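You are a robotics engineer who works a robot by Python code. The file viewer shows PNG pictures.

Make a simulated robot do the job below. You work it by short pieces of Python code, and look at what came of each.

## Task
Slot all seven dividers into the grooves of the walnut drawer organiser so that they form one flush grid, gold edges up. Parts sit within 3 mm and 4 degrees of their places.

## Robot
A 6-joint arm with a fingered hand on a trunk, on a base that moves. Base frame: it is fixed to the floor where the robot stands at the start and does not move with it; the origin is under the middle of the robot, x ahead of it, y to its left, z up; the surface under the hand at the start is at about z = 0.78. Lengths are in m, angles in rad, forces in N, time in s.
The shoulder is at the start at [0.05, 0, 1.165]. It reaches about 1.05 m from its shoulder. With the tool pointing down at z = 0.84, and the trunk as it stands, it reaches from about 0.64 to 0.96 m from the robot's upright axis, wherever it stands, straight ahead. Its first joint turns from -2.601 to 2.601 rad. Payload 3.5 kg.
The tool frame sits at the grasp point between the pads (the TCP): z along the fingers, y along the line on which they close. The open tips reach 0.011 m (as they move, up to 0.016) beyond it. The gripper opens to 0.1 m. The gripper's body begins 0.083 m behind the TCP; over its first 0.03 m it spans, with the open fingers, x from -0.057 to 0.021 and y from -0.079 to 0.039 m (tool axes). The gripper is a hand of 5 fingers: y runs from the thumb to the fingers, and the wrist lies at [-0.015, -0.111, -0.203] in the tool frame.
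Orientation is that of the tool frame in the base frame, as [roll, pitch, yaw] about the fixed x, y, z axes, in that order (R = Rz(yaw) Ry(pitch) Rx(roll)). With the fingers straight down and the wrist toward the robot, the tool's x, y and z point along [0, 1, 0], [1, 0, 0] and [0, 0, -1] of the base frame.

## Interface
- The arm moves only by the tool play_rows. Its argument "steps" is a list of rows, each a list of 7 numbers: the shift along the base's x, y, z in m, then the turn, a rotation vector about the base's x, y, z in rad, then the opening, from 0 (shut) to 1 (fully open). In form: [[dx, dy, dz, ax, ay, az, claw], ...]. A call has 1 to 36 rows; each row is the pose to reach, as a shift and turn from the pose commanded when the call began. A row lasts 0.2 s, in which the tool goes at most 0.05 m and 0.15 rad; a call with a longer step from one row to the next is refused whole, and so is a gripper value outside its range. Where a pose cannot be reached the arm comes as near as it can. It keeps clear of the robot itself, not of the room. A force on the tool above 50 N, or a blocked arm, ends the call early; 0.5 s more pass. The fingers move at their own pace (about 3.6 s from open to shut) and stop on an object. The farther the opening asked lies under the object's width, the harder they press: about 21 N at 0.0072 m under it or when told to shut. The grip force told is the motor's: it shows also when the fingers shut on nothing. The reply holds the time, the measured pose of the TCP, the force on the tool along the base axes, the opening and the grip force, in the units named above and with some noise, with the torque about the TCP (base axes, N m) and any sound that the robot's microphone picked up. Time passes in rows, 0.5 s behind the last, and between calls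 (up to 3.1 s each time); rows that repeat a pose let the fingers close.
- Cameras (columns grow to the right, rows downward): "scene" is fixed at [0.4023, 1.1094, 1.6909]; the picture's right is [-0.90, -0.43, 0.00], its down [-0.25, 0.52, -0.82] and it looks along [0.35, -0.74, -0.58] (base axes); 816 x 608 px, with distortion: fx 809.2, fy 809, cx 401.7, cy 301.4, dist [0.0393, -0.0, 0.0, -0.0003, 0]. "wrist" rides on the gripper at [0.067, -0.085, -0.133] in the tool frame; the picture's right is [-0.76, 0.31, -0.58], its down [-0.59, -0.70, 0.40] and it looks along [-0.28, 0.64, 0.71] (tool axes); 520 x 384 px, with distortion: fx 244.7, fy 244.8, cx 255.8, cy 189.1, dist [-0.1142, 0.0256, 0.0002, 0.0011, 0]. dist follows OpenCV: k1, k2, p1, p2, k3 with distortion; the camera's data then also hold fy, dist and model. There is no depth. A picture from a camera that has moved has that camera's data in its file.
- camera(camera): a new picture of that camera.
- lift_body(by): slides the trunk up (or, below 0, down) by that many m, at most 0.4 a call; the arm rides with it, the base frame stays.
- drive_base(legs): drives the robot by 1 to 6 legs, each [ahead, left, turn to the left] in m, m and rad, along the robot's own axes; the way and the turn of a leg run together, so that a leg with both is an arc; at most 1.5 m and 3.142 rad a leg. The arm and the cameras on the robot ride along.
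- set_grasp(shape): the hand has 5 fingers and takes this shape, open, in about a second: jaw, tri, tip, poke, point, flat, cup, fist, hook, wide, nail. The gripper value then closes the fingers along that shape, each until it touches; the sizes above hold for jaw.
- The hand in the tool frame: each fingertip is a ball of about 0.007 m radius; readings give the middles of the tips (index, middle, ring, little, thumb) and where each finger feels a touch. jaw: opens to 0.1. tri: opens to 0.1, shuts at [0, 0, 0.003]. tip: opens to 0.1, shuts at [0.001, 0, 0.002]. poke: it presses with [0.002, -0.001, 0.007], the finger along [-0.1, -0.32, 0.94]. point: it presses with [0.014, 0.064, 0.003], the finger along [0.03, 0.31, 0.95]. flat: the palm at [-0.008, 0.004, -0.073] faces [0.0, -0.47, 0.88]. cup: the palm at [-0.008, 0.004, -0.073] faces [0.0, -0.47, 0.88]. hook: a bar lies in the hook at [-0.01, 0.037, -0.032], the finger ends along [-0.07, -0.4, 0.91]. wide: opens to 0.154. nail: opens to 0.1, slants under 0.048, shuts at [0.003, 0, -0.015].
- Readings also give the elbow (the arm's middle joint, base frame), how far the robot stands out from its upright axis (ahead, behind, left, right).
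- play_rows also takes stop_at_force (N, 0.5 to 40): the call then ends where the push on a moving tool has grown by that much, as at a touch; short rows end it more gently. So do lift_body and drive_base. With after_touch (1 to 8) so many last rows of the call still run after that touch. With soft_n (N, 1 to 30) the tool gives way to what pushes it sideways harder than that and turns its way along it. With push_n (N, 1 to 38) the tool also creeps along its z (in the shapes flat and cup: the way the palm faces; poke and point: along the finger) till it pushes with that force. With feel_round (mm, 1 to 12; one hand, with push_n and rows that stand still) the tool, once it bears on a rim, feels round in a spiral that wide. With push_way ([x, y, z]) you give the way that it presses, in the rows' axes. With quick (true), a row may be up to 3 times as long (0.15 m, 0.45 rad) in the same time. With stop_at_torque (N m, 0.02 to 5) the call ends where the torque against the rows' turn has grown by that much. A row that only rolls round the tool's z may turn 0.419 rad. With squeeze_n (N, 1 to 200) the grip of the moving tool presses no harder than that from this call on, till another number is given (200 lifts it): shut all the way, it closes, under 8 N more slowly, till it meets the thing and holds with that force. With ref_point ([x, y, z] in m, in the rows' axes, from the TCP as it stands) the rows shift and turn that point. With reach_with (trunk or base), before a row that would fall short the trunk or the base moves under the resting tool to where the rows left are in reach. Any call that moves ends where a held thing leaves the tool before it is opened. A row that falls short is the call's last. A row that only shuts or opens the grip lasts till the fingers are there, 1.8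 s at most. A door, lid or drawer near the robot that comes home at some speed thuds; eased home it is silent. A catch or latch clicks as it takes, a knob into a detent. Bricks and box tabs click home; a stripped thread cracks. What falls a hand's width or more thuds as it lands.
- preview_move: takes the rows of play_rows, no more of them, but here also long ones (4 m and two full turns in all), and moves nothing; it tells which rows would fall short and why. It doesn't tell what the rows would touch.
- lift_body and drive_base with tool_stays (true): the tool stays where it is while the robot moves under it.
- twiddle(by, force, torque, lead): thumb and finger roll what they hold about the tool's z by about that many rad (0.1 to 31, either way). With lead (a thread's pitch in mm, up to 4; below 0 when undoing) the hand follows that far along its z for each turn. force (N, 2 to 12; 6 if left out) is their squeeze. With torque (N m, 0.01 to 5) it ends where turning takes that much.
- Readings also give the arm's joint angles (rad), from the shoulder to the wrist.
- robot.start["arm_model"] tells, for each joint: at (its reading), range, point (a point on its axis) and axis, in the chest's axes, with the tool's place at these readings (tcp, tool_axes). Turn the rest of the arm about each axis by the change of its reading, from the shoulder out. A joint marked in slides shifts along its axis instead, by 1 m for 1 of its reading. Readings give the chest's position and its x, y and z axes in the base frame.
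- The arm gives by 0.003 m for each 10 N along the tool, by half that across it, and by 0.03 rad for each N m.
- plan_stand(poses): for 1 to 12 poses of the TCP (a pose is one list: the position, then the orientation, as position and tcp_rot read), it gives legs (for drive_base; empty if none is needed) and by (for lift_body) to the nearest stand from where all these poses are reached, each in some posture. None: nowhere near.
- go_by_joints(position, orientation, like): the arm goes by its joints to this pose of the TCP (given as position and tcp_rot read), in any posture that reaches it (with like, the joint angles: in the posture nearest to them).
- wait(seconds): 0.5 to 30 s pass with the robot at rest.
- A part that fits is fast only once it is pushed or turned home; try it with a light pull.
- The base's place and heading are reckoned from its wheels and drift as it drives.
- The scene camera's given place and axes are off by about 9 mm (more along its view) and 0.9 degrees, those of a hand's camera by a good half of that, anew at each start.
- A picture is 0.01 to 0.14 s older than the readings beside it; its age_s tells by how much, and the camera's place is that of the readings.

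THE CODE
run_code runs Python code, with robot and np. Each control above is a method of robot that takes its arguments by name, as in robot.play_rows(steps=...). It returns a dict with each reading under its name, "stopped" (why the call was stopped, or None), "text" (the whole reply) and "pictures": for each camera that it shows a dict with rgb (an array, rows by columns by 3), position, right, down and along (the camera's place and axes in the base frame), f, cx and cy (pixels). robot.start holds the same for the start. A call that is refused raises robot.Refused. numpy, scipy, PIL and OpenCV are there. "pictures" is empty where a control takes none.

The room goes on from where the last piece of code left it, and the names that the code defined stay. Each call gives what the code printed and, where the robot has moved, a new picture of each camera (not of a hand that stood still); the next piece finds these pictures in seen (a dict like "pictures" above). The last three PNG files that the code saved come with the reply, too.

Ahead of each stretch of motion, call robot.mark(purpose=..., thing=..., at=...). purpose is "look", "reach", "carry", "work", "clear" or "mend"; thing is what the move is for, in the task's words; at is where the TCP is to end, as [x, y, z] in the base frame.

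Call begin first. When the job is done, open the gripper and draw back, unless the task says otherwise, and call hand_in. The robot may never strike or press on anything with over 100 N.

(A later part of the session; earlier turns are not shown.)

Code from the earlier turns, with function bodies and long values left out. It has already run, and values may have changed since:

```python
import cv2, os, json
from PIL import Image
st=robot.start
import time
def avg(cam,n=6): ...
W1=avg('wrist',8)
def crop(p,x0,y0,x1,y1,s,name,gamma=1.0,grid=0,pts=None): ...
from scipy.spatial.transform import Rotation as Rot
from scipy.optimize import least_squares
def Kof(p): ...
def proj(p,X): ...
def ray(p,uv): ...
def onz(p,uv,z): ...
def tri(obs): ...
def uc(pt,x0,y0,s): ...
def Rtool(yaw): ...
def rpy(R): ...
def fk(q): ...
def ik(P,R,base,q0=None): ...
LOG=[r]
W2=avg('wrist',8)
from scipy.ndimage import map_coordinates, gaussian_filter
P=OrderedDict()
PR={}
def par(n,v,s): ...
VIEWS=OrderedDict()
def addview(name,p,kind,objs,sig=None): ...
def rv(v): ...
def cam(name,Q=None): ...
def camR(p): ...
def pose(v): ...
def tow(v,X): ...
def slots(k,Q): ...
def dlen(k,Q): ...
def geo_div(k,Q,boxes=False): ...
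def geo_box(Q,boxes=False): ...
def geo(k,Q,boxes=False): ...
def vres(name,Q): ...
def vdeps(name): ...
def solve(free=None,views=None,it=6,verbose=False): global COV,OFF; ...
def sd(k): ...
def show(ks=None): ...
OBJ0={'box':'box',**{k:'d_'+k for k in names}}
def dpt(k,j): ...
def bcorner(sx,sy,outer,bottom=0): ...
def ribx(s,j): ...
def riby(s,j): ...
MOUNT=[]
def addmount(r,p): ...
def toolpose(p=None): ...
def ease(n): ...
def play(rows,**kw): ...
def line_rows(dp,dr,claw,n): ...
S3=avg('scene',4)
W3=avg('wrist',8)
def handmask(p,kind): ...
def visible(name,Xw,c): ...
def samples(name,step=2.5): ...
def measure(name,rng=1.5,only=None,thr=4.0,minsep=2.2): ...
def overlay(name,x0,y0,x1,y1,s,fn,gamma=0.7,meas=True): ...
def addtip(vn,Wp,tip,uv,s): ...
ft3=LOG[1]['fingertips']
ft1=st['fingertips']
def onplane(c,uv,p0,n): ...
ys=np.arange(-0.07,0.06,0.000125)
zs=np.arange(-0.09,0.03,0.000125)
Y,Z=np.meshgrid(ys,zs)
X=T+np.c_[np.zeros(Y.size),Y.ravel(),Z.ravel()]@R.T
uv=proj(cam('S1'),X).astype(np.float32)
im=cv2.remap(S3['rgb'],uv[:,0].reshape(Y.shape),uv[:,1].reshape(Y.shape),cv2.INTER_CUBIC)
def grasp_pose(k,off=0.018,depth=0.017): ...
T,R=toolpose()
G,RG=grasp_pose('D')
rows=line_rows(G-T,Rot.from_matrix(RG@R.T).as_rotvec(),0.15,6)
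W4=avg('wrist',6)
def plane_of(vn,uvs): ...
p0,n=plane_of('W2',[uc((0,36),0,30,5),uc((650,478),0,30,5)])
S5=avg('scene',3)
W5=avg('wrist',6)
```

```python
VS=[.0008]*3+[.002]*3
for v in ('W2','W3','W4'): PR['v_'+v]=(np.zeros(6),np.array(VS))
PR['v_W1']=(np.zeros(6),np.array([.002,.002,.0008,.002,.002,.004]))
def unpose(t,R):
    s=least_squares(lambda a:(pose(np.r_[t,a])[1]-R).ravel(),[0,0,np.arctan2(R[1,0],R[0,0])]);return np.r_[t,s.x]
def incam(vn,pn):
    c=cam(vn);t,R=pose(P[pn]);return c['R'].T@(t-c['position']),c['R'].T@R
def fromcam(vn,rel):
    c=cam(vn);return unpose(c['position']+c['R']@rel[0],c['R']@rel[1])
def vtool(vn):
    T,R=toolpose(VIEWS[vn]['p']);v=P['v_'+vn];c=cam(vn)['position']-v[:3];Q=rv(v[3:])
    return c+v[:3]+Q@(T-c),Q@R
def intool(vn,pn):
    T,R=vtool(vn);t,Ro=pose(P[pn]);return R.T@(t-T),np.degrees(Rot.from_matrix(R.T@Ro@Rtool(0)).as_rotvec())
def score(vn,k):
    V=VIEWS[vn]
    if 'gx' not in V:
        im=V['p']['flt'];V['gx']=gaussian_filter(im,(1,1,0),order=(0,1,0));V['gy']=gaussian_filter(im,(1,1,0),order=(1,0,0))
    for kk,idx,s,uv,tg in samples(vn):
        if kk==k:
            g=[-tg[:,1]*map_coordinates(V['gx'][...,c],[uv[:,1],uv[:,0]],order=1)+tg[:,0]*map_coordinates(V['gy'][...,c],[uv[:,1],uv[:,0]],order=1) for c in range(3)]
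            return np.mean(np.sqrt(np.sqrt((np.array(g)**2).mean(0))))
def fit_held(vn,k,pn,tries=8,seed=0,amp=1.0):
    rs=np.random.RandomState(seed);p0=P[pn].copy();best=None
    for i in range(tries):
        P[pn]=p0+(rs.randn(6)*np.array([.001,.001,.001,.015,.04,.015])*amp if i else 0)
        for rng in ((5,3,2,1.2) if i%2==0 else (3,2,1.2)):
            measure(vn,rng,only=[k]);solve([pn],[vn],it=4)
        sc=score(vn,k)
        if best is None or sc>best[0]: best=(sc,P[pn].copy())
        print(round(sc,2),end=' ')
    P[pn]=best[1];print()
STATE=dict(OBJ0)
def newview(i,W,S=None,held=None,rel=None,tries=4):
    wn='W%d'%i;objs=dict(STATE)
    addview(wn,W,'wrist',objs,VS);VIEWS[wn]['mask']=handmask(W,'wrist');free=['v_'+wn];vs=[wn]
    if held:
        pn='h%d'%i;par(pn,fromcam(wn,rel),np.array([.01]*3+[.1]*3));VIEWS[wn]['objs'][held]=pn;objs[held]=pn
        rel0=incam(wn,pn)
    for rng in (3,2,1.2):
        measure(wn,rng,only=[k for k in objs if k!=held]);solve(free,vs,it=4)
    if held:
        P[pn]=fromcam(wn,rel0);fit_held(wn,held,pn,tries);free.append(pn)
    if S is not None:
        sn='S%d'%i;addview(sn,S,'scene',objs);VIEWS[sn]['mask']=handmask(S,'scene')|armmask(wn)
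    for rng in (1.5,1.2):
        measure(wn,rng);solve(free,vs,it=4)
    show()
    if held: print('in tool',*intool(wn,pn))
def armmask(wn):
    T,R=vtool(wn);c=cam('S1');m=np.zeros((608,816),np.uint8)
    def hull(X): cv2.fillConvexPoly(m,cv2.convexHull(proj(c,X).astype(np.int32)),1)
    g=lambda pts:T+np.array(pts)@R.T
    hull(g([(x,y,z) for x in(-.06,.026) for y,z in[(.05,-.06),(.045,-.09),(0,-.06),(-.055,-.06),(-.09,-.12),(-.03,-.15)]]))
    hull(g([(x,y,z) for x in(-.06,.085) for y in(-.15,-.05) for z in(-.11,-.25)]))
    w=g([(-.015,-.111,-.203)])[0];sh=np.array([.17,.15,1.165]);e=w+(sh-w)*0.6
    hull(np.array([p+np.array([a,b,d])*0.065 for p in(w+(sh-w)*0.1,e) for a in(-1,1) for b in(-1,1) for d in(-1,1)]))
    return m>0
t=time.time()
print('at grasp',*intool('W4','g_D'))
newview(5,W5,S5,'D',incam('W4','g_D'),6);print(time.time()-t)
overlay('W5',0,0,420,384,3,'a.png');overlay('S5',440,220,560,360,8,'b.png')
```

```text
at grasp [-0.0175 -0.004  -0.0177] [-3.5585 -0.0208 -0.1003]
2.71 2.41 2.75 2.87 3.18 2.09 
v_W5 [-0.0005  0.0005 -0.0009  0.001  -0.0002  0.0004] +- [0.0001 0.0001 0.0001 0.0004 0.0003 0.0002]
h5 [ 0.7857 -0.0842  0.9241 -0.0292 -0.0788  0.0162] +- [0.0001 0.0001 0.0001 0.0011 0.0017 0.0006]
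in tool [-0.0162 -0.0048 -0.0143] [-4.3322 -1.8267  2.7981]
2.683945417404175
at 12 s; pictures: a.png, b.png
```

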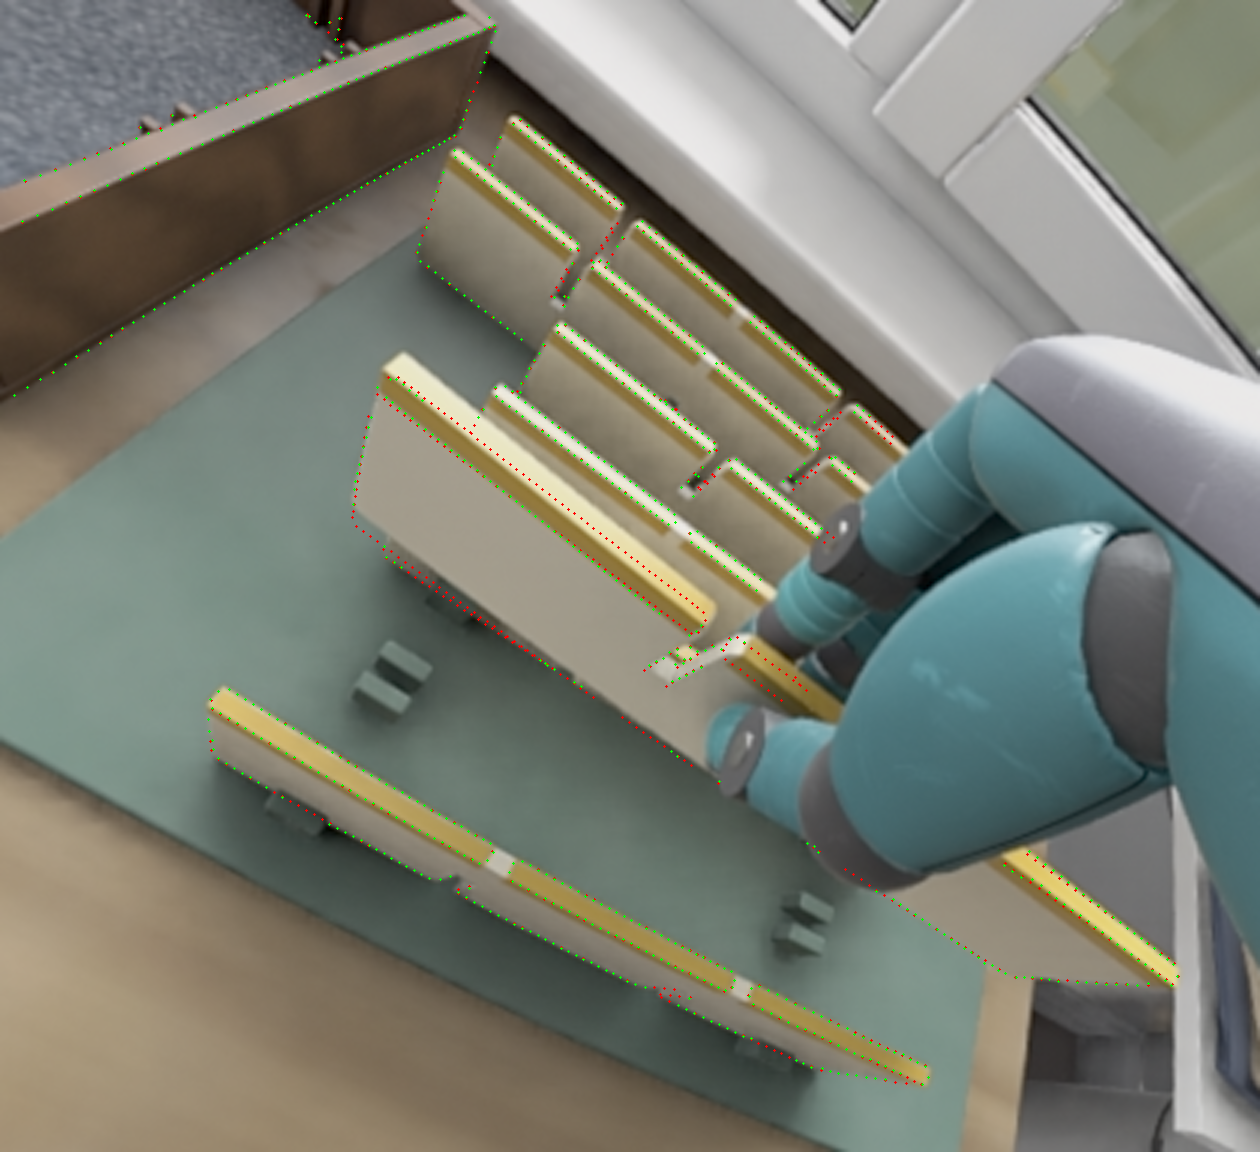

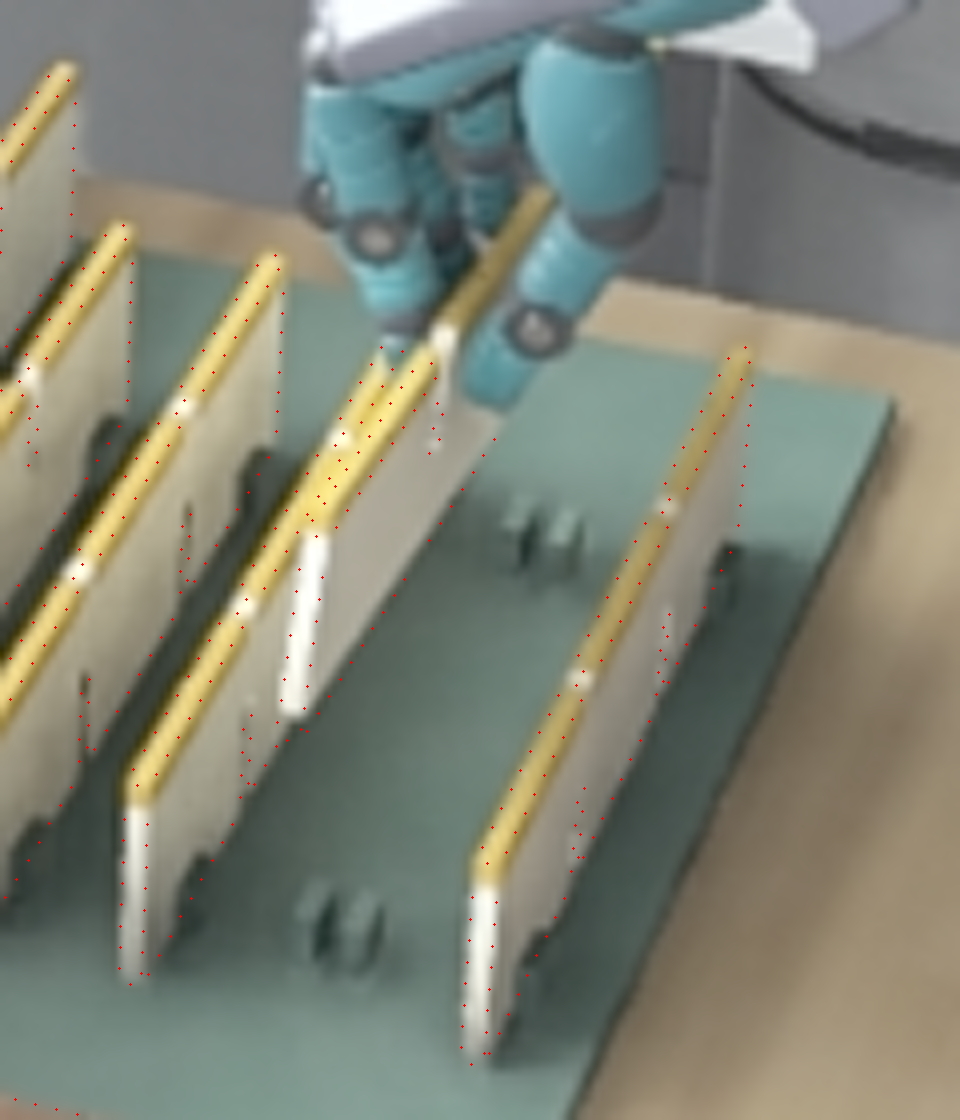

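```python
_gd=geo_div
def geo_div(k,Q,boxes=False):
    E=_gd(k,Q,boxes)
    if boxes: return E
    L=dlen(k,Q)/2;T=Q['dd'][2]/2;w=Q['dd'][4]/2;hg=Q['dd'][5]
    sl=slots(k,Q);ys=[-L]+[y+s*w for y,_ in sl for s in(-1,1)]+[L]
    return np.concatenate([E,np.array([((x,ys[2*i],-hg),(x,ys[2*i+1],-hg)) for i in range(len(sl)+1) for x in(-T,T)])])
def goldscore(vn,k,v):
    V=VIEWS[vn];c=cam(vn)
    if 'yel' not in V:
        im=V['p']['flt'];y=((im[...,0]+im[...,1])/2-im[...,2])/(im[...,:2].mean(2)+20)
        V['yel']=gaussian_filter(np.clip((y-0.25)/0.25,0,1)*(im[...,1]>0.68*im[...,0]),1.0)
    L=dlen(k,P)/2;T=P['dd'][2]/2;ys=np.linspace(-L+.002,L-.002,60)
    def s(x,z,ys=ys):
        uv=proj(c,tow(v,np.c_[np.full(len(ys),x),ys,np.full(len(ys),z)]));return map_coordinates(V['yel'],[uv[:,1],uv[:,0]],order=1).mean()
    return s(-T,-.0015)+s(-T,-.0045)+0.5*s(0,0)-s(-T,-.009)-0.5*s(T+.002,0)
def fit_held(vn,k,pn,tries=8,seed=0,amp=1.0):
    rs=np.random.RandomState(seed);p0=P[pn].copy();best=None
    T,R=vtool(vn);t,Ro=pose(p0);c=[]
    for a in np.arange(-.1,.101,.004):
        Q=rv(R[:,2]*a);v=p0.copy();v[:3]=T+Q@(t-T);v[5]-=a;c.append((goldscore(vn,k,v),v))
    p1=max(c,key=lambda x:x[0])[1]
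    for i in range(tries+1):
        P[pn]=(p0 if i==0 else p1)+(rs.randn(6)*np.array([.0007,.0007,.0007,.004,.03,.004])*amp if i>1 else 0)
        for rng in (3,2,1.5,1.2):
            measure(vn,rng,only=[k]);solve([pn],[vn],it=4)
        sc=score(vn,k)+goldscore(vn,k,P[pn])
        if best is None or sc>best[0]: best=(sc,P[pn].copy())
        print(round(sc,2),end=' ')
    P[pn]=best[1];print()
fit_held('W5','D','h5',5)
for i in range(2):
    for v in ('W1','W2','W3','W4','W5','S1'): measure(v,1.2)
    solve(it=5)
show();print(*intool('W5','h5'));print(*intool('W4','g_D'))
overlay('W5',0,0,420,384,3,'a.png');overlay('S5',440,220,560,360,8,'b.png')
```

```text
3.6 3.62 5.49 3.63 3.6 3.61 
sc [-0.0001  0.0071 -0.0104  0.0073 -0.0123  0.0009] +- [0.0043 0.0013 0.0043 0.0018 0.0031 0.002 ]
wc [ 0.0014  0.0016  0.0091 -0.0065 -0.0073  0.0035] +- [0.0006 0.0007 0.0013 0.0023 0.002  0.0026]
sci [ 0.0004 -2.273  -0.3472 -0.0068] +- [0.0022 1.1512 1.355  0.0043]
wci [ 0.0021  0.0703 -0.7343  0.    ] +- [0.0013 0.4164 0.3149 0.0003]
box [0.8882 0.3466 0.845  0.0009 0.0011 0.0613] +- [0.0016 0.001  0.0011 0.0007 0.0008 0.0034]
bd [ 0.1147  0.1868  0.0096  0.0617  0.0561  0.0069  0.0047  0.0053 -0.0002  0.0761  0.0622] +- [0.0003 0.0005 0.     0.0002 0.0002 0.0002 0.0002 0.0001 0.0002 0.0002 0.0001]
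dd [0.2271 0.3707 0.0053 0.0562 0.0061 0.0069] +- [0.0005 0.0009 0.     0.0002 0.     0.    ]
d_L1 [ 0.9898 -0.0709  0.8452 -0.0007  0.0007  0.0693] +- [0.001  0.0009 0.0011 0.0007 0.0031 0.0034]
d_L2 [ 0.95   -0.0737  0.8452 -0.0003 -0.0035  0.0704] +- [0.0009 0.0008 0.0011 0.0006 0.0023 0.0034]
d_A [ 0.9101 -0.0766  0.8451 -0.0001  0.0004  0.0716] +- [0.0009 0.0008 0.0011 0.0007 0.0023 0.0035]
d_B [ 0.8701 -0.0795  0.8452  0.0001  0.0006  0.0712] +- [0.0008 0.0007 0.0011 0.0007 0.002  0.0034]
d_C [ 0.8301 -0.0824  0.8454  0.0005 -0.0004  0.0715] +- [0.0008 0.0007 0.0011 0.0007 0.0017 0.0034]
d_D [ 0.7903 -0.0852  0.845  -0.0002  0.0007  0.0708] +- [0.0008 0.0007 0.0011 0.0008 0.0015 0.0034]
d_E [ 0.7501 -0.0881  0.8451 -0.0001 -0.0012  0.0708] +- [0.0008 0.0007 0.0011 0.0007 0.0014 0.0034]
v_W1 [-0.0005  0.0001 -0.0004  0.0015 -0.0009  0.0024] +- [0.0007 0.0007 0.0005 0.001  0.0011 0.001 ]
v_W2 [-0.0011 -0.0006  0.0005  0.0008 -0.0007  0.0006] +- [0.0005 0.0005 0.0005 0.001  0.0011 0.001 ]
v_W3 [ 0.0008  0.0003  0.0008 -0.0018  0.0008 -0.001 ] +- [0.0004 0.0004 0.0004 0.0009 0.0009 0.001 ]
v_W4 [ 0.0005 -0.0003 -0.0008 -0.001   0.0007 -0.001 ] +- [0.0004 0.0004 0.0005 0.0009 0.001  0.001 ]
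g_D [ 0.7871 -0.0855  0.8451 -0.0002 -0.0667  0.0688] +- [0.0008 0.0007 0.0011 0.001  0.0016 0.0034]
v_W5 [-0.      0.0004 -0.0002  0.0008  0.0006  0.0005] +- [0.0004 0.0004 0.0004 0.0009 0.0009 0.001 ]
h5 [ 0.7859 -0.0849  0.9278  0.0059 -0.076   0.0149] +- [0.0008 0.0007 0.0011 0.001  0.0016 0.0034]
[-0.0168 -0.005  -0.0174] [-4.2633  0.1948  2.8807]
[-0.0174 -0.0042 -0.0176] [-3.7714 -0.017  -0.0665]
at 12 s; pictures: a.png, b.png
```

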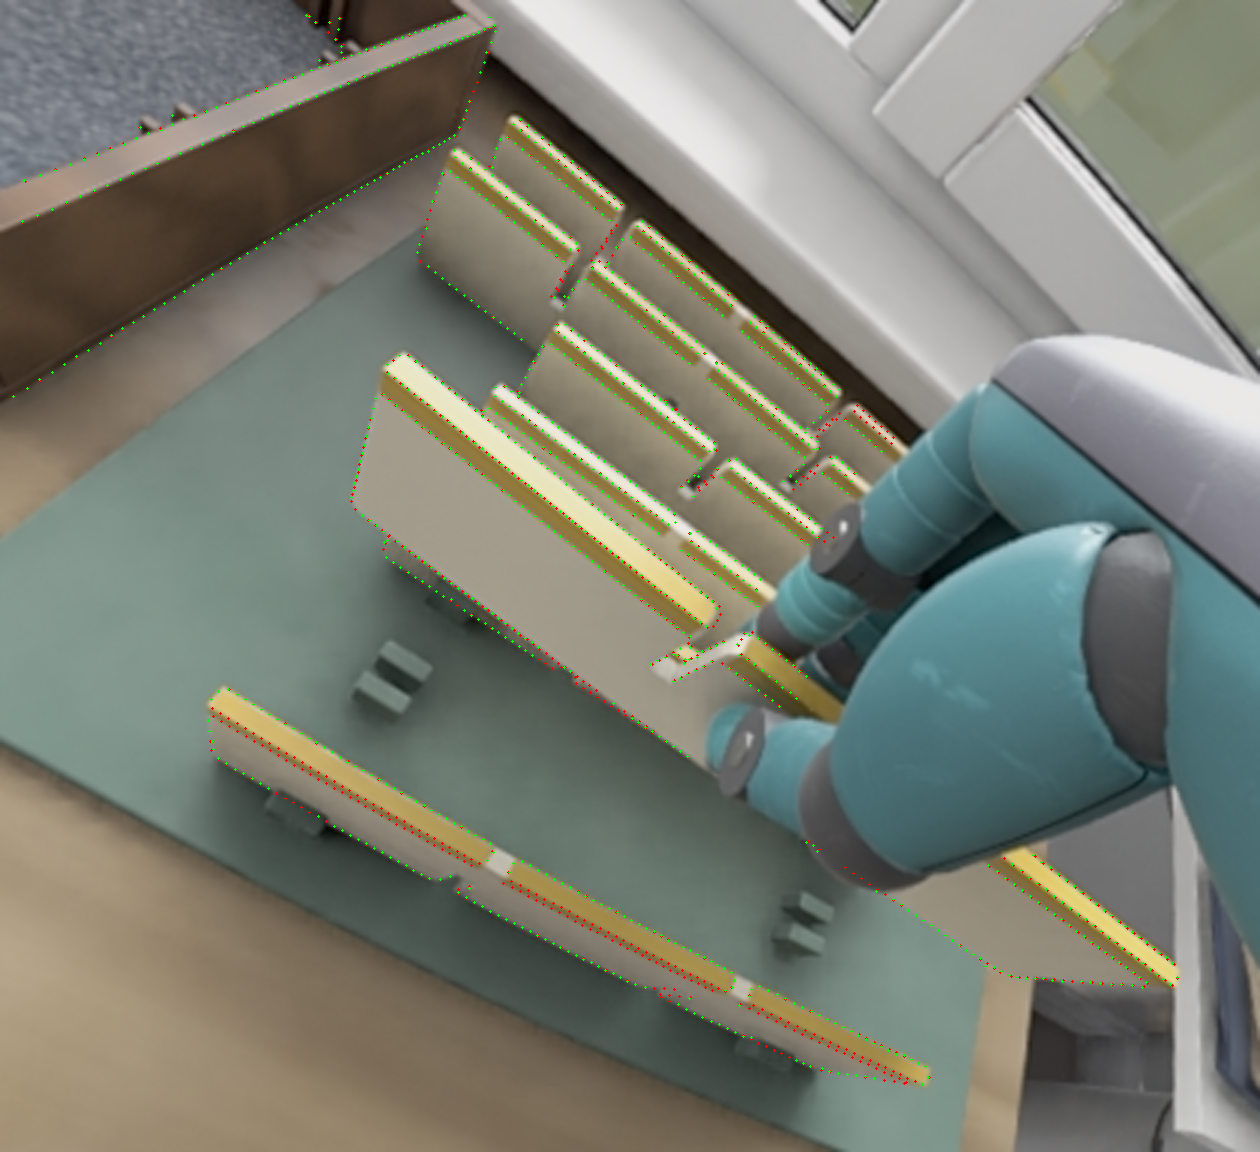

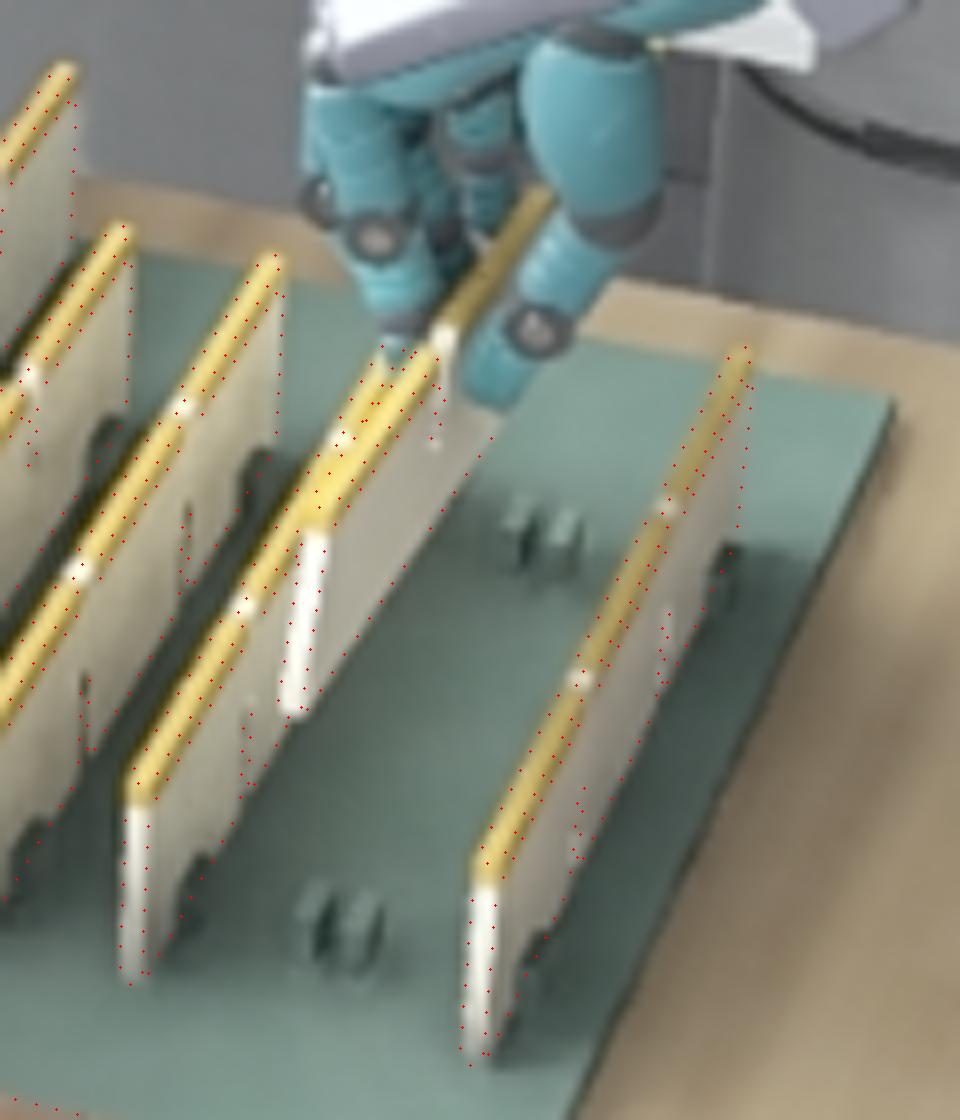

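```python
def slotpose(k,j,up=0.0):
    px,py=P['bd'][9:11];t,R=pose(P['box'])
    if k[0]=='L': return t+R@np.array([j*px,0,up]),R
    return t+R@np.array([0,(j-2)*py,up]),R@rv([0,0,np.pi/2])
def delta_to(vn,pn,tgt):
    T,R=vtool(vn);t,Ro=pose(P[pn]);Q=tgt[1]@Ro.T
    Tn=tgt[0]+Q@(T-t);return Tn-T,Rot.from_matrix(Q).as_rotvec(),Tn
dp,dr,Tn=delta_to('W5','h5',slotpose('D',3,P['dd'][3]+0.009));print(dp,dr,Tn)
n=18;s=ease(n);u=np.clip((np.arange(1,n+1)-12)/6,0,1);u=u*u*(3-2*u)
rows=[[dp[0]*a,dp[1]*a,dp[2]*b]+list(dr*a)+[0.0] for a,b in zip(s,u)]
print(robot.preview_move(steps=[[float(x) for x in q] for q in rows])['text'])
del STATE['D']
robot.mark(purpose='carry',thing='first short divider into the fourth grooves',at=[float(Tn[0]),float(Tn[1]),0.828])
r=play(rows)
S6=avg('scene',3);W6=avg('wrist',8)
newview(6,W6,S6,'D',incam('W5','h5'),4)
overlay('W6',0,0,420,384,3,'a.png');overlay('S6',190,300,470,580,4,'b.png')
```

```text
[ 0.0775  0.4783 -0.0179] [-0.0652  0.0531  1.6164] [0.8674 0.4105 0.8926]
every row is in reach
fingertips at the last pose, as now bent (base frame): [[0.859, 0.415, 0.889], [0.876, 0.417, 0.887], [0.893, 0.418, 0.891], [0.908, 0.42, 0.903], [0.868, 0.401, 0.889]]
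time_s: 15.7
position: [0.8667, 0.4118, 0.8924]
tcp_rot: [-3.064, 0.001, -3.025]
ft_force: [0.4, -0.2, -0.8]
torque: [-0.01, -0.04, -0.02]
finger_gap: 0.0
gripper_force: 2.9
fingertips: [[0.0056, 0.0074, 0.0023], [-0.0114, 0.0027, 0.0038], [-0.0288, 0.0038, -0.0003], [-0.042, 0.0055, -0.0123], [0.0003, -0.0039, 0.0025]]
joint angles: [-0.225, 1.489, 0.0, 0.265, 0.569, -1.44, -1.522]
joints allow a turn about the tool's z of: [3.491, -0.698]
stopped: None
tool [0.8662 0.4114 0.893 ] [-3.0631  0.0029 -3.0255]
0.85 0.85 0.88 0.87 0.91 
v_W6 [ 0.0004  0.0031 -0.0005 -0.0013  0.0011 -0.0003] +- [0.0002 0.0002 0.0002 0.0008 0.0007 0.0003]
h6 [ 0.887   0.4123  0.9091 -0.0068  0.0777  1.5533] +- [0.0004 0.0002 0.0003 0.0056 0.0036 0.0033]
in tool [-0.0202 -0.0057 -0.0163] [-0.0759  0.3072  7.6241]
at 16 s; pictures: scene, wrist, a.png, b.png
```

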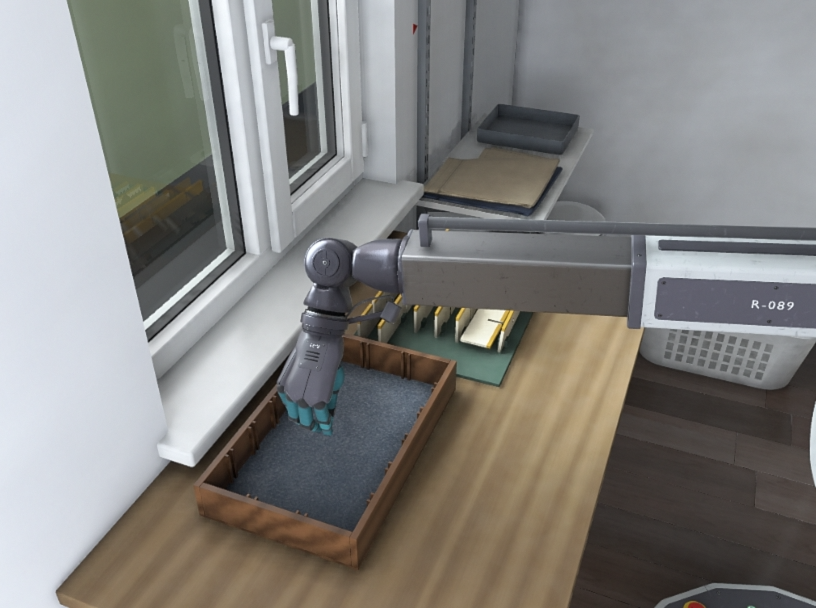

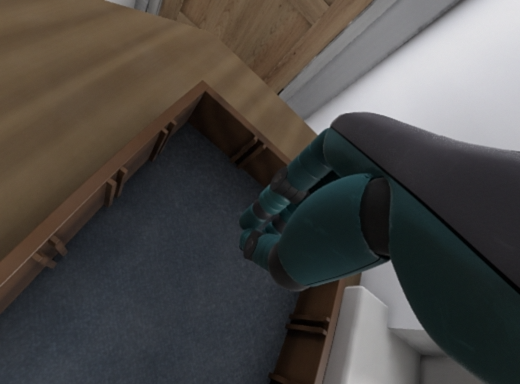

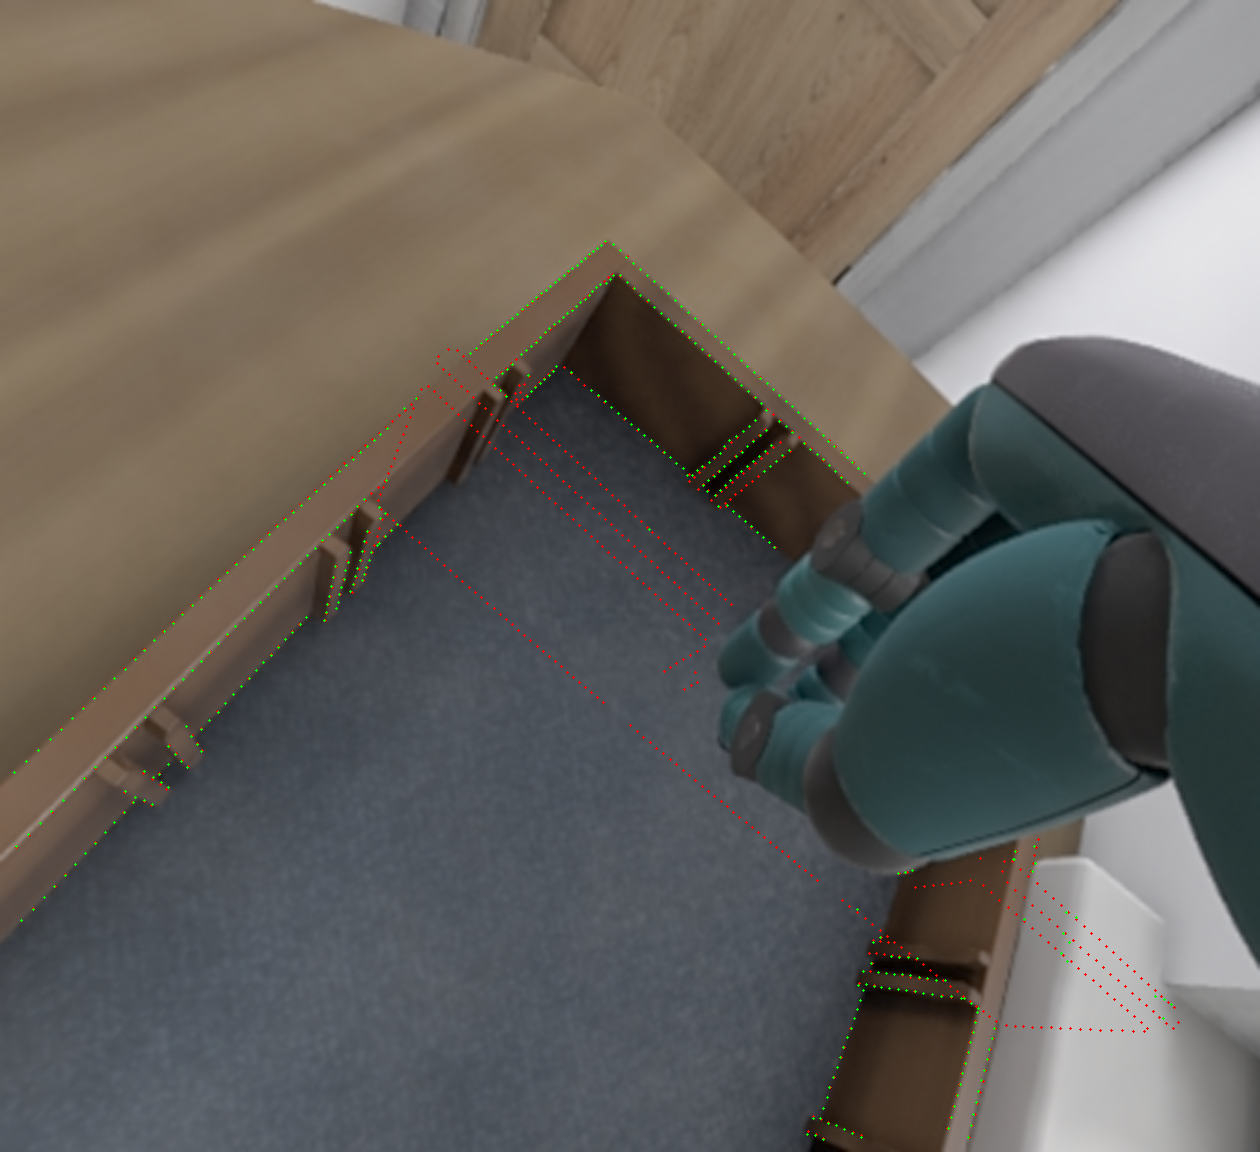

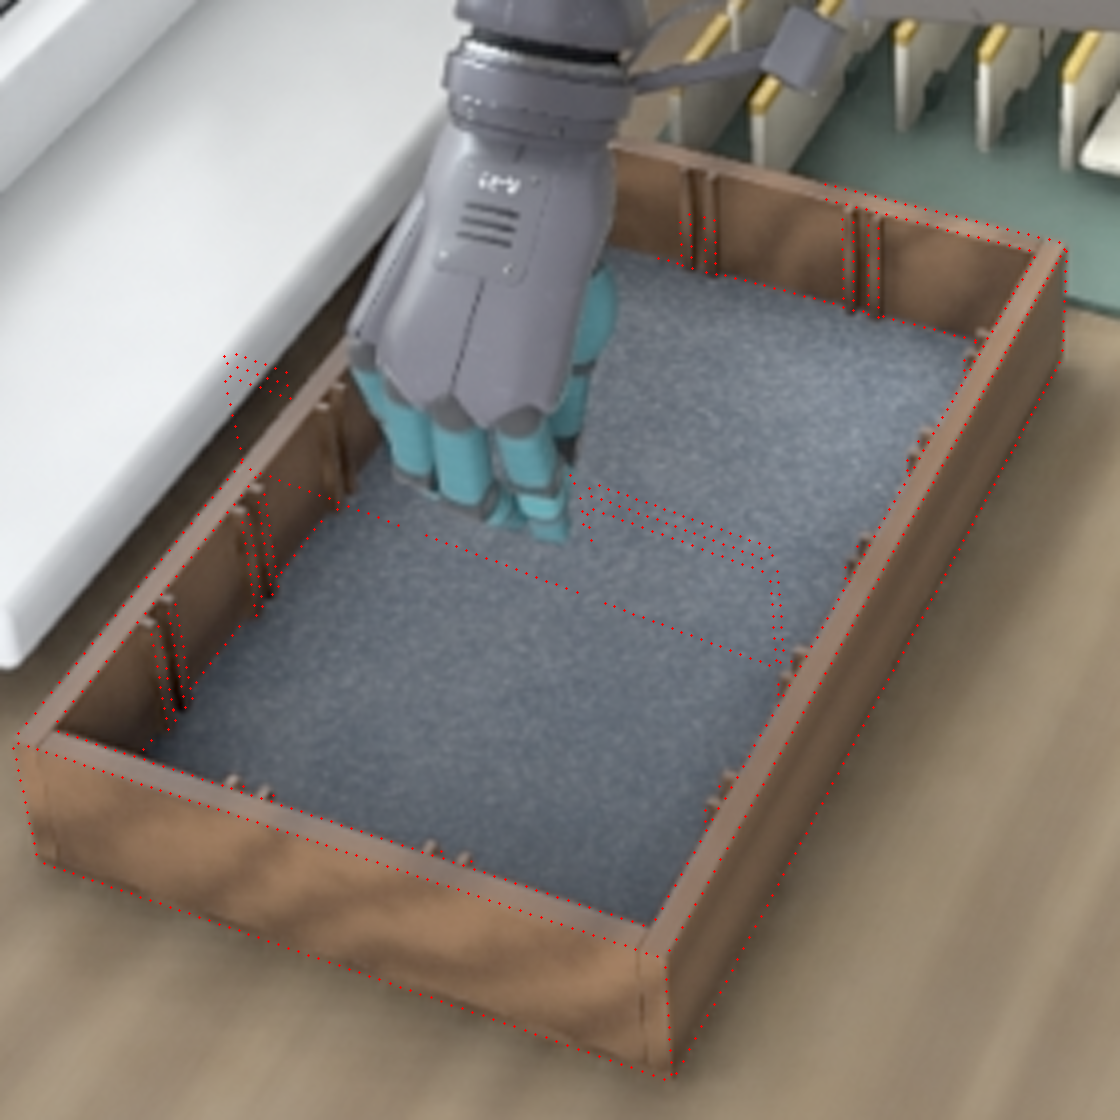

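```python
print(r['text'])
for v in ('W6','S6'): del VIEWS[v]['objs']['D']
VIEWS['W6']['ed']=[];del P['h6']
crop(S6,440,295,550,370,11,'a.png',0.8,10)
overlay('S6',440,295,550,370,11,'b.png')
crop(W5,90,190,300,340,6,'c.png',0.6,10)
```

```text
time_s: 15.7
position: [0.8667, 0.4118, 0.8924]
tcp_rot: [-3.064, 0.001, -3.025]
ft_force: [0.4, -0.2, -0.8]
torque: [-0.01, -0.04, -0.02]
finger_gap: 0.0
gripper_force: 2.9
shape: jaw
fingertips: [[0.0056, 0.0074, 0.0023], [-0.0114, 0.0027, 0.0038], [-0.0288, 0.0038, -0.0003], [-0.042, 0.0055, -0.0123], [0.0003, -0.0039, 0.0025]]
joint angles: [-0.225, 1.489, 0.0, 0.265, 0.569, -1.44, -1.522]
elbow: [0.7967, 0.2932, 1.1096]
joints allow a turn about the tool's z of: [3.491, -0.698]
trunk travel left (down, up): [-0.66, 0.05]
robot x, y, heading: [0.1188, 0.1485, 0.002]
stands out: [0.818, 0.325, 0.31, 0.31]
chest position: [0.1173, 0.1511, 1.1659]
chest axes: [[1.0, 0.0032, 0.0003], [-0.0032, 1.0, -0.0011], [-0.0003, 0.0011, 1.0]]
at 16 s; pictures: a.png, b.png, c.png
```

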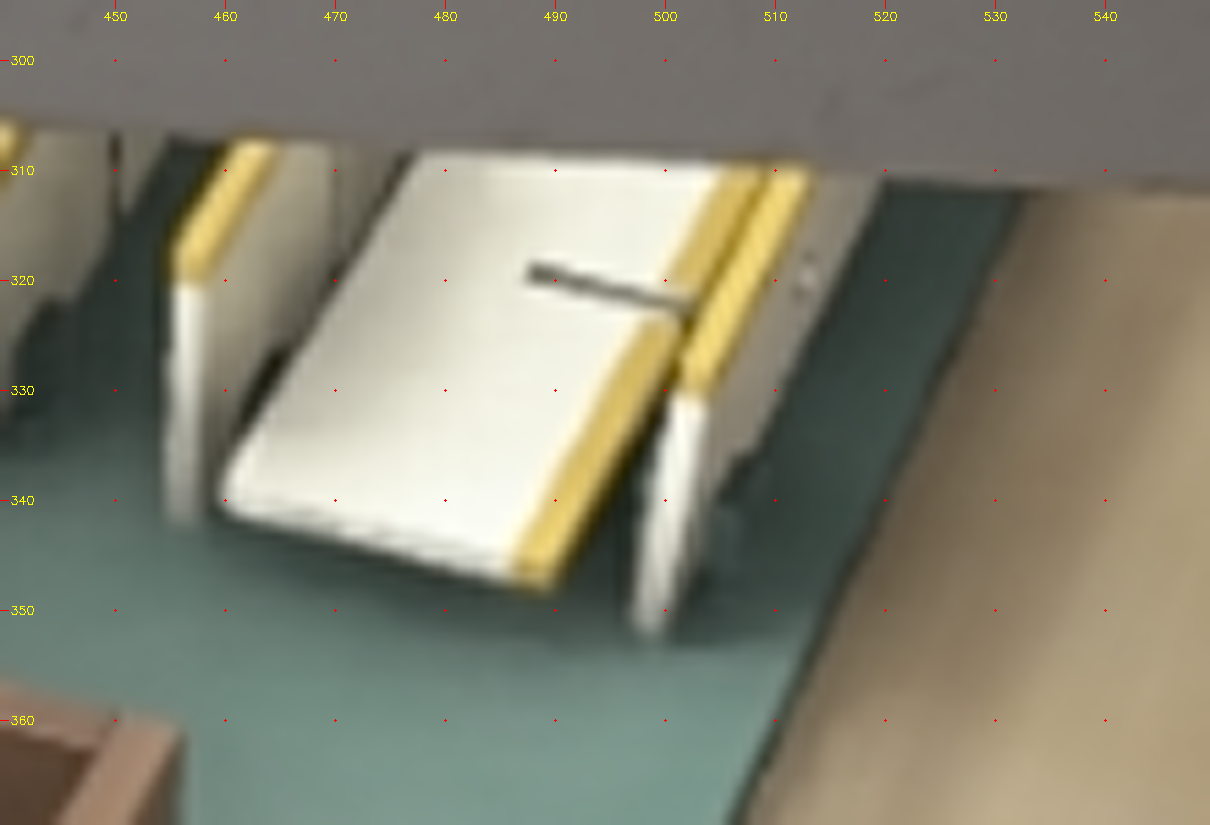

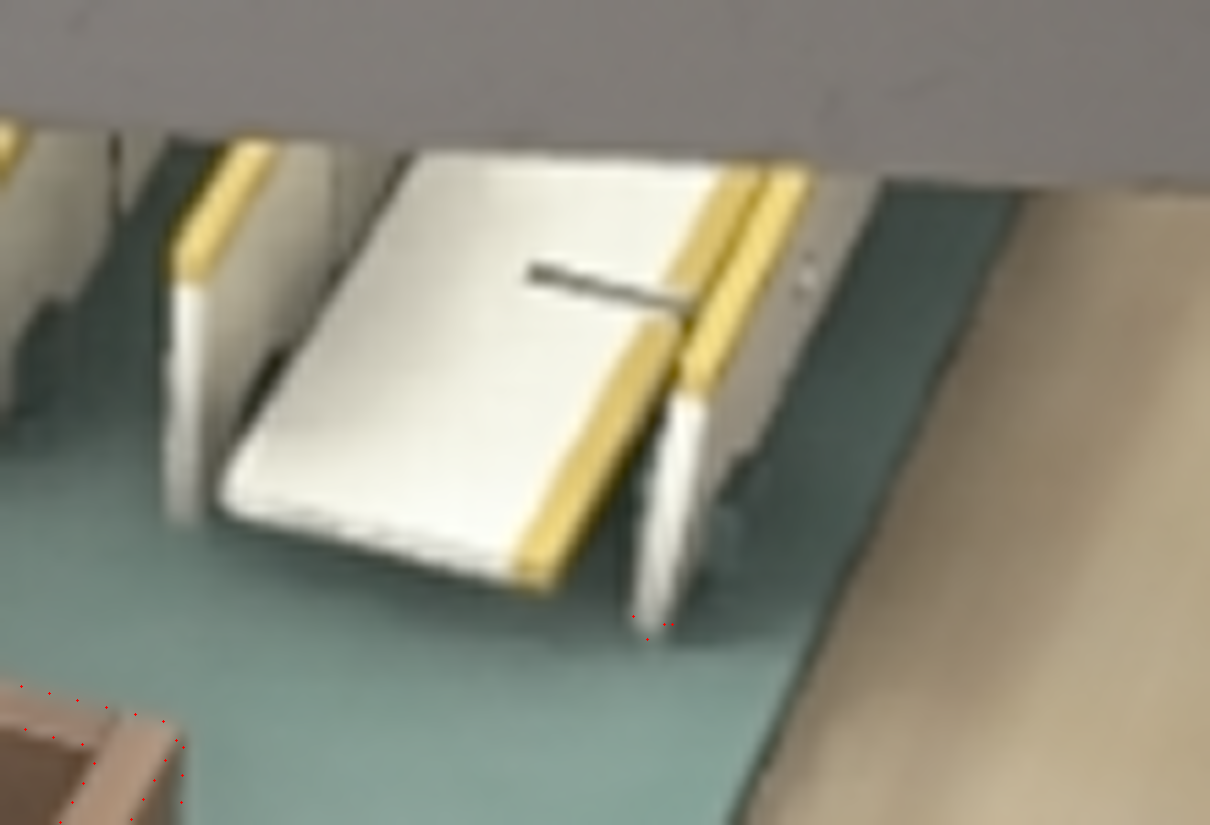

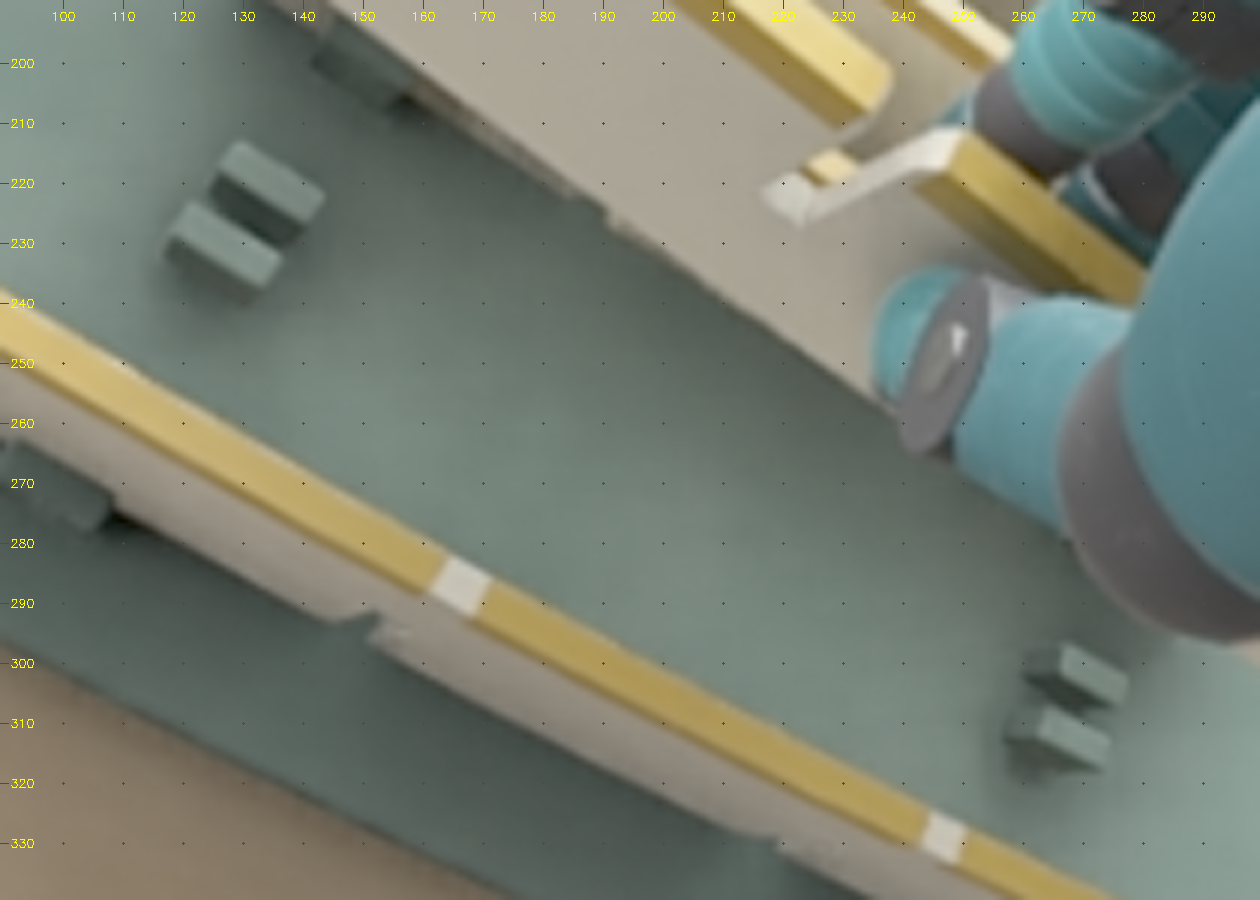

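```python
for i in range(3):
    for v in ('W1','W2','W3','W4','W5','W6','S1'): measure(v,1.2)
    solve(it=5)
show()
for v in ('W3','W4','W5','W6'): print(v,vtool(v)[0],rpy(vtool(v)[1]))
print(*intool('W5','h5'));print(*intool('W4','g_D'))
tD,RD=pose(P['d_D'])
c6=cam('S1')
for a,b in [((266,183),(523,508)),((223,246),(566,517))]:
    pass
for a,b in [((266,183),(320,895)),((223,246),(366,905)),((1092,672),(523,508)),((1074,733),(566,517))]:
    X,e=tri([(cam('W5'),uc(a,90,190,6)),(c6,uc(b,440,220,8))]);print('block',(X-tD)@RD,e)
print((onz(cam('W5'),[uc(a,90,190,6) for a in[(241,140),(325,195),(305,222),(219,168),(191,201),(283,257),(263,288),(170,232)]],X[2])-tD)@RD)
print('D corners',(onz(c6,[uc(a,440,295,11) for a in[(218,492),(553,572),(420,152),(530,270)]],X[2]+0.005)-tD)@RD)
crop(W6,20,100,200,280,6,'a.png',0.55,10);crop(W6,270,280,370,384,9,'b.png',0.5,10)
```

```text
sc [ 0.0006  0.0073 -0.0084  0.0072 -0.0134  0.0002] +- [0.0022 0.0012 0.0037 0.0018 0.0021 0.0013]
wc [ 0.0018  0.0019  0.0112 -0.006  -0.0088  0.0029] +- [0.0005 0.0006 0.001  0.0016 0.0015 0.0016]
sci [ 0.0013 -2.7131 -0.2763 -0.0075] +- [0.0021 1.1216 1.3232 0.0041]
wci [ 0.0014 -0.1447 -0.7872  0.0004] +- [0.0011 0.3229 0.2412 0.0003]
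box [0.8886 0.3454 0.8441 0.0012 0.001  0.0624] +- [0.0009 0.0007 0.0011 0.0006 0.0007 0.0019]
bd [ 0.1145  0.1867  0.0095  0.0616  0.0562  0.0061  0.005   0.0051 -0.0002  0.0761  0.0621] +- [0.0002 0.0004 0.     0.0001 0.0001 0.0001 0.0001 0.0001 0.0002 0.0002 0.0001]
dd [0.2268 0.3701 0.0053 0.0561 0.0061 0.0069] +- [0.0005 0.0008 0.     0.0002 0.     0.    ]
d_L1 [ 0.9905 -0.0716  0.8443 -0.0007  0.0014  0.0702] +- [0.0009 0.0007 0.0011 0.0007 0.003  0.002 ]
d_L2 [ 0.9507 -0.0745  0.8443 -0.0003 -0.003   0.0713] +- [0.0009 0.0007 0.0011 0.0006 0.0022 0.0019]
d_A [ 0.911  -0.0774  0.8443 -0.      0.0011  0.0726] +- [0.0008 0.0006 0.0011 0.0007 0.0023 0.002 ]
d_B [ 0.871  -0.0803  0.8443  0.0002  0.0012  0.0722] +- [0.0007 0.0006 0.0011 0.0007 0.0019 0.002 ]
d_C [ 0.831  -0.0833  0.8445  0.0006  0.0002  0.0726] +- [0.0007 0.0006 0.0011 0.0007 0.0015 0.0019]
d_D [ 0.7913 -0.0862  0.8441 -0.0002  0.0013  0.0719] +- [0.0007 0.0006 0.0011 0.0008 0.0013 0.0019]
d_E [ 0.7512 -0.089   0.8442  0.     -0.0006  0.0719] +- [0.0006 0.0006 0.0011 0.0007 0.0011 0.0019]
v_W1 [-0.0001  0.0003 -0.0006  0.0012 -0.0008  0.0024] +- [0.0006 0.0006 0.0005 0.001  0.001  0.0009]
v_W2 [-0.0012 -0.0004  0.0003  0.0003 -0.0008  0.0006] +- [0.0005 0.0004 0.0005 0.001  0.0011 0.0009]
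v_W3 [ 0.0006  0.0003  0.0009 -0.0021  0.0006 -0.0011] +- [0.0004 0.0004 0.0004 0.0009 0.0009 0.0009]
v_W4 [ 0.0003 -0.0003 -0.0005 -0.0013  0.0005 -0.001 ] +- [0.0004 0.0004 0.0004 0.0009 0.0009 0.0009]
g_D [ 0.7881 -0.0864  0.8442  0.0001 -0.0662  0.0699] +- [0.0007 0.0006 0.0011 0.001  0.0014 0.002 ]
v_W5 [-0.0002  0.0004 -0.      0.0005  0.0005  0.0005] +- [0.0004 0.0004 0.0004 0.0009 0.0009 0.0009]
h5 [ 0.787  -0.0858  0.9268  0.0061 -0.0758  0.0161] +- [0.0007 0.0006 0.001  0.001  0.0014 0.002 ]
v_W6 [ 0.0001  0.0006 -0.0001 -0.0008  0.0019  0.0001] +- [0.0007 0.0007 0.0004 0.0013 0.0012 0.0009]
W3 [ 0.7882 -0.0662  0.8843] [3.1413 0.0002 1.6448]
W4 [ 0.79   -0.068   0.8277] [ 3.1404 -0.0002  1.6385]
W5 [ 0.7898 -0.068   0.9105] [ 3.1396 -0.0006  1.6361]
W6 [0.8661 0.4119 0.8927] [-3.0626  0.001  -3.0254]
[-0.0177 -0.004  -0.0163] [-4.2362  0.2065  2.8195]
[-0.0182 -0.0031 -0.0165] [-3.723  -0.0016 -0.1298]
block [ 0.0044  0.0859 -0.04  ] [np.float64(2.2493288651258517e-07), np.float64(2.2493288662826512e-07)]
block [-0.0067  0.0855 -0.0402] [np.float64(0.0003844095012069486), np.float64(0.0003844095012071409)]
block [ 0.0043 -0.0805 -0.0371] [np.float64(0.00013989228558256947), np.float64(0.00013989228558280398)]
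block [-0.0069 -0.0803 -0.0371] [np.float64(8.959504469666588e-05), np.float64(8.959504469670723e-05)]
[[ 0.0068  0.0925 -0.037 ]
 [ 0.0067  0.0776 -0.037 ]
 [ 0.0015  0.0777 -0.0371]
 [ 0.0014  0.0926 -0.037 ]
 [-0.005   0.0929 -0.0371]
 [-0.0048  0.0774 -0.0371]
 [-0.0103  0.0772 -0.0371]
 [-0.0105  0.0925 -0.0371]]
D corners [[ 0.028   0.1314 -0.032 ]
 [-0.0283  0.1318 -0.0321]
 [ 0.0261  0.0285 -0.032 ]
 [-0.0012  0.0545 -0.0321]]
at 16 s; pictures: a.png, b.png
```

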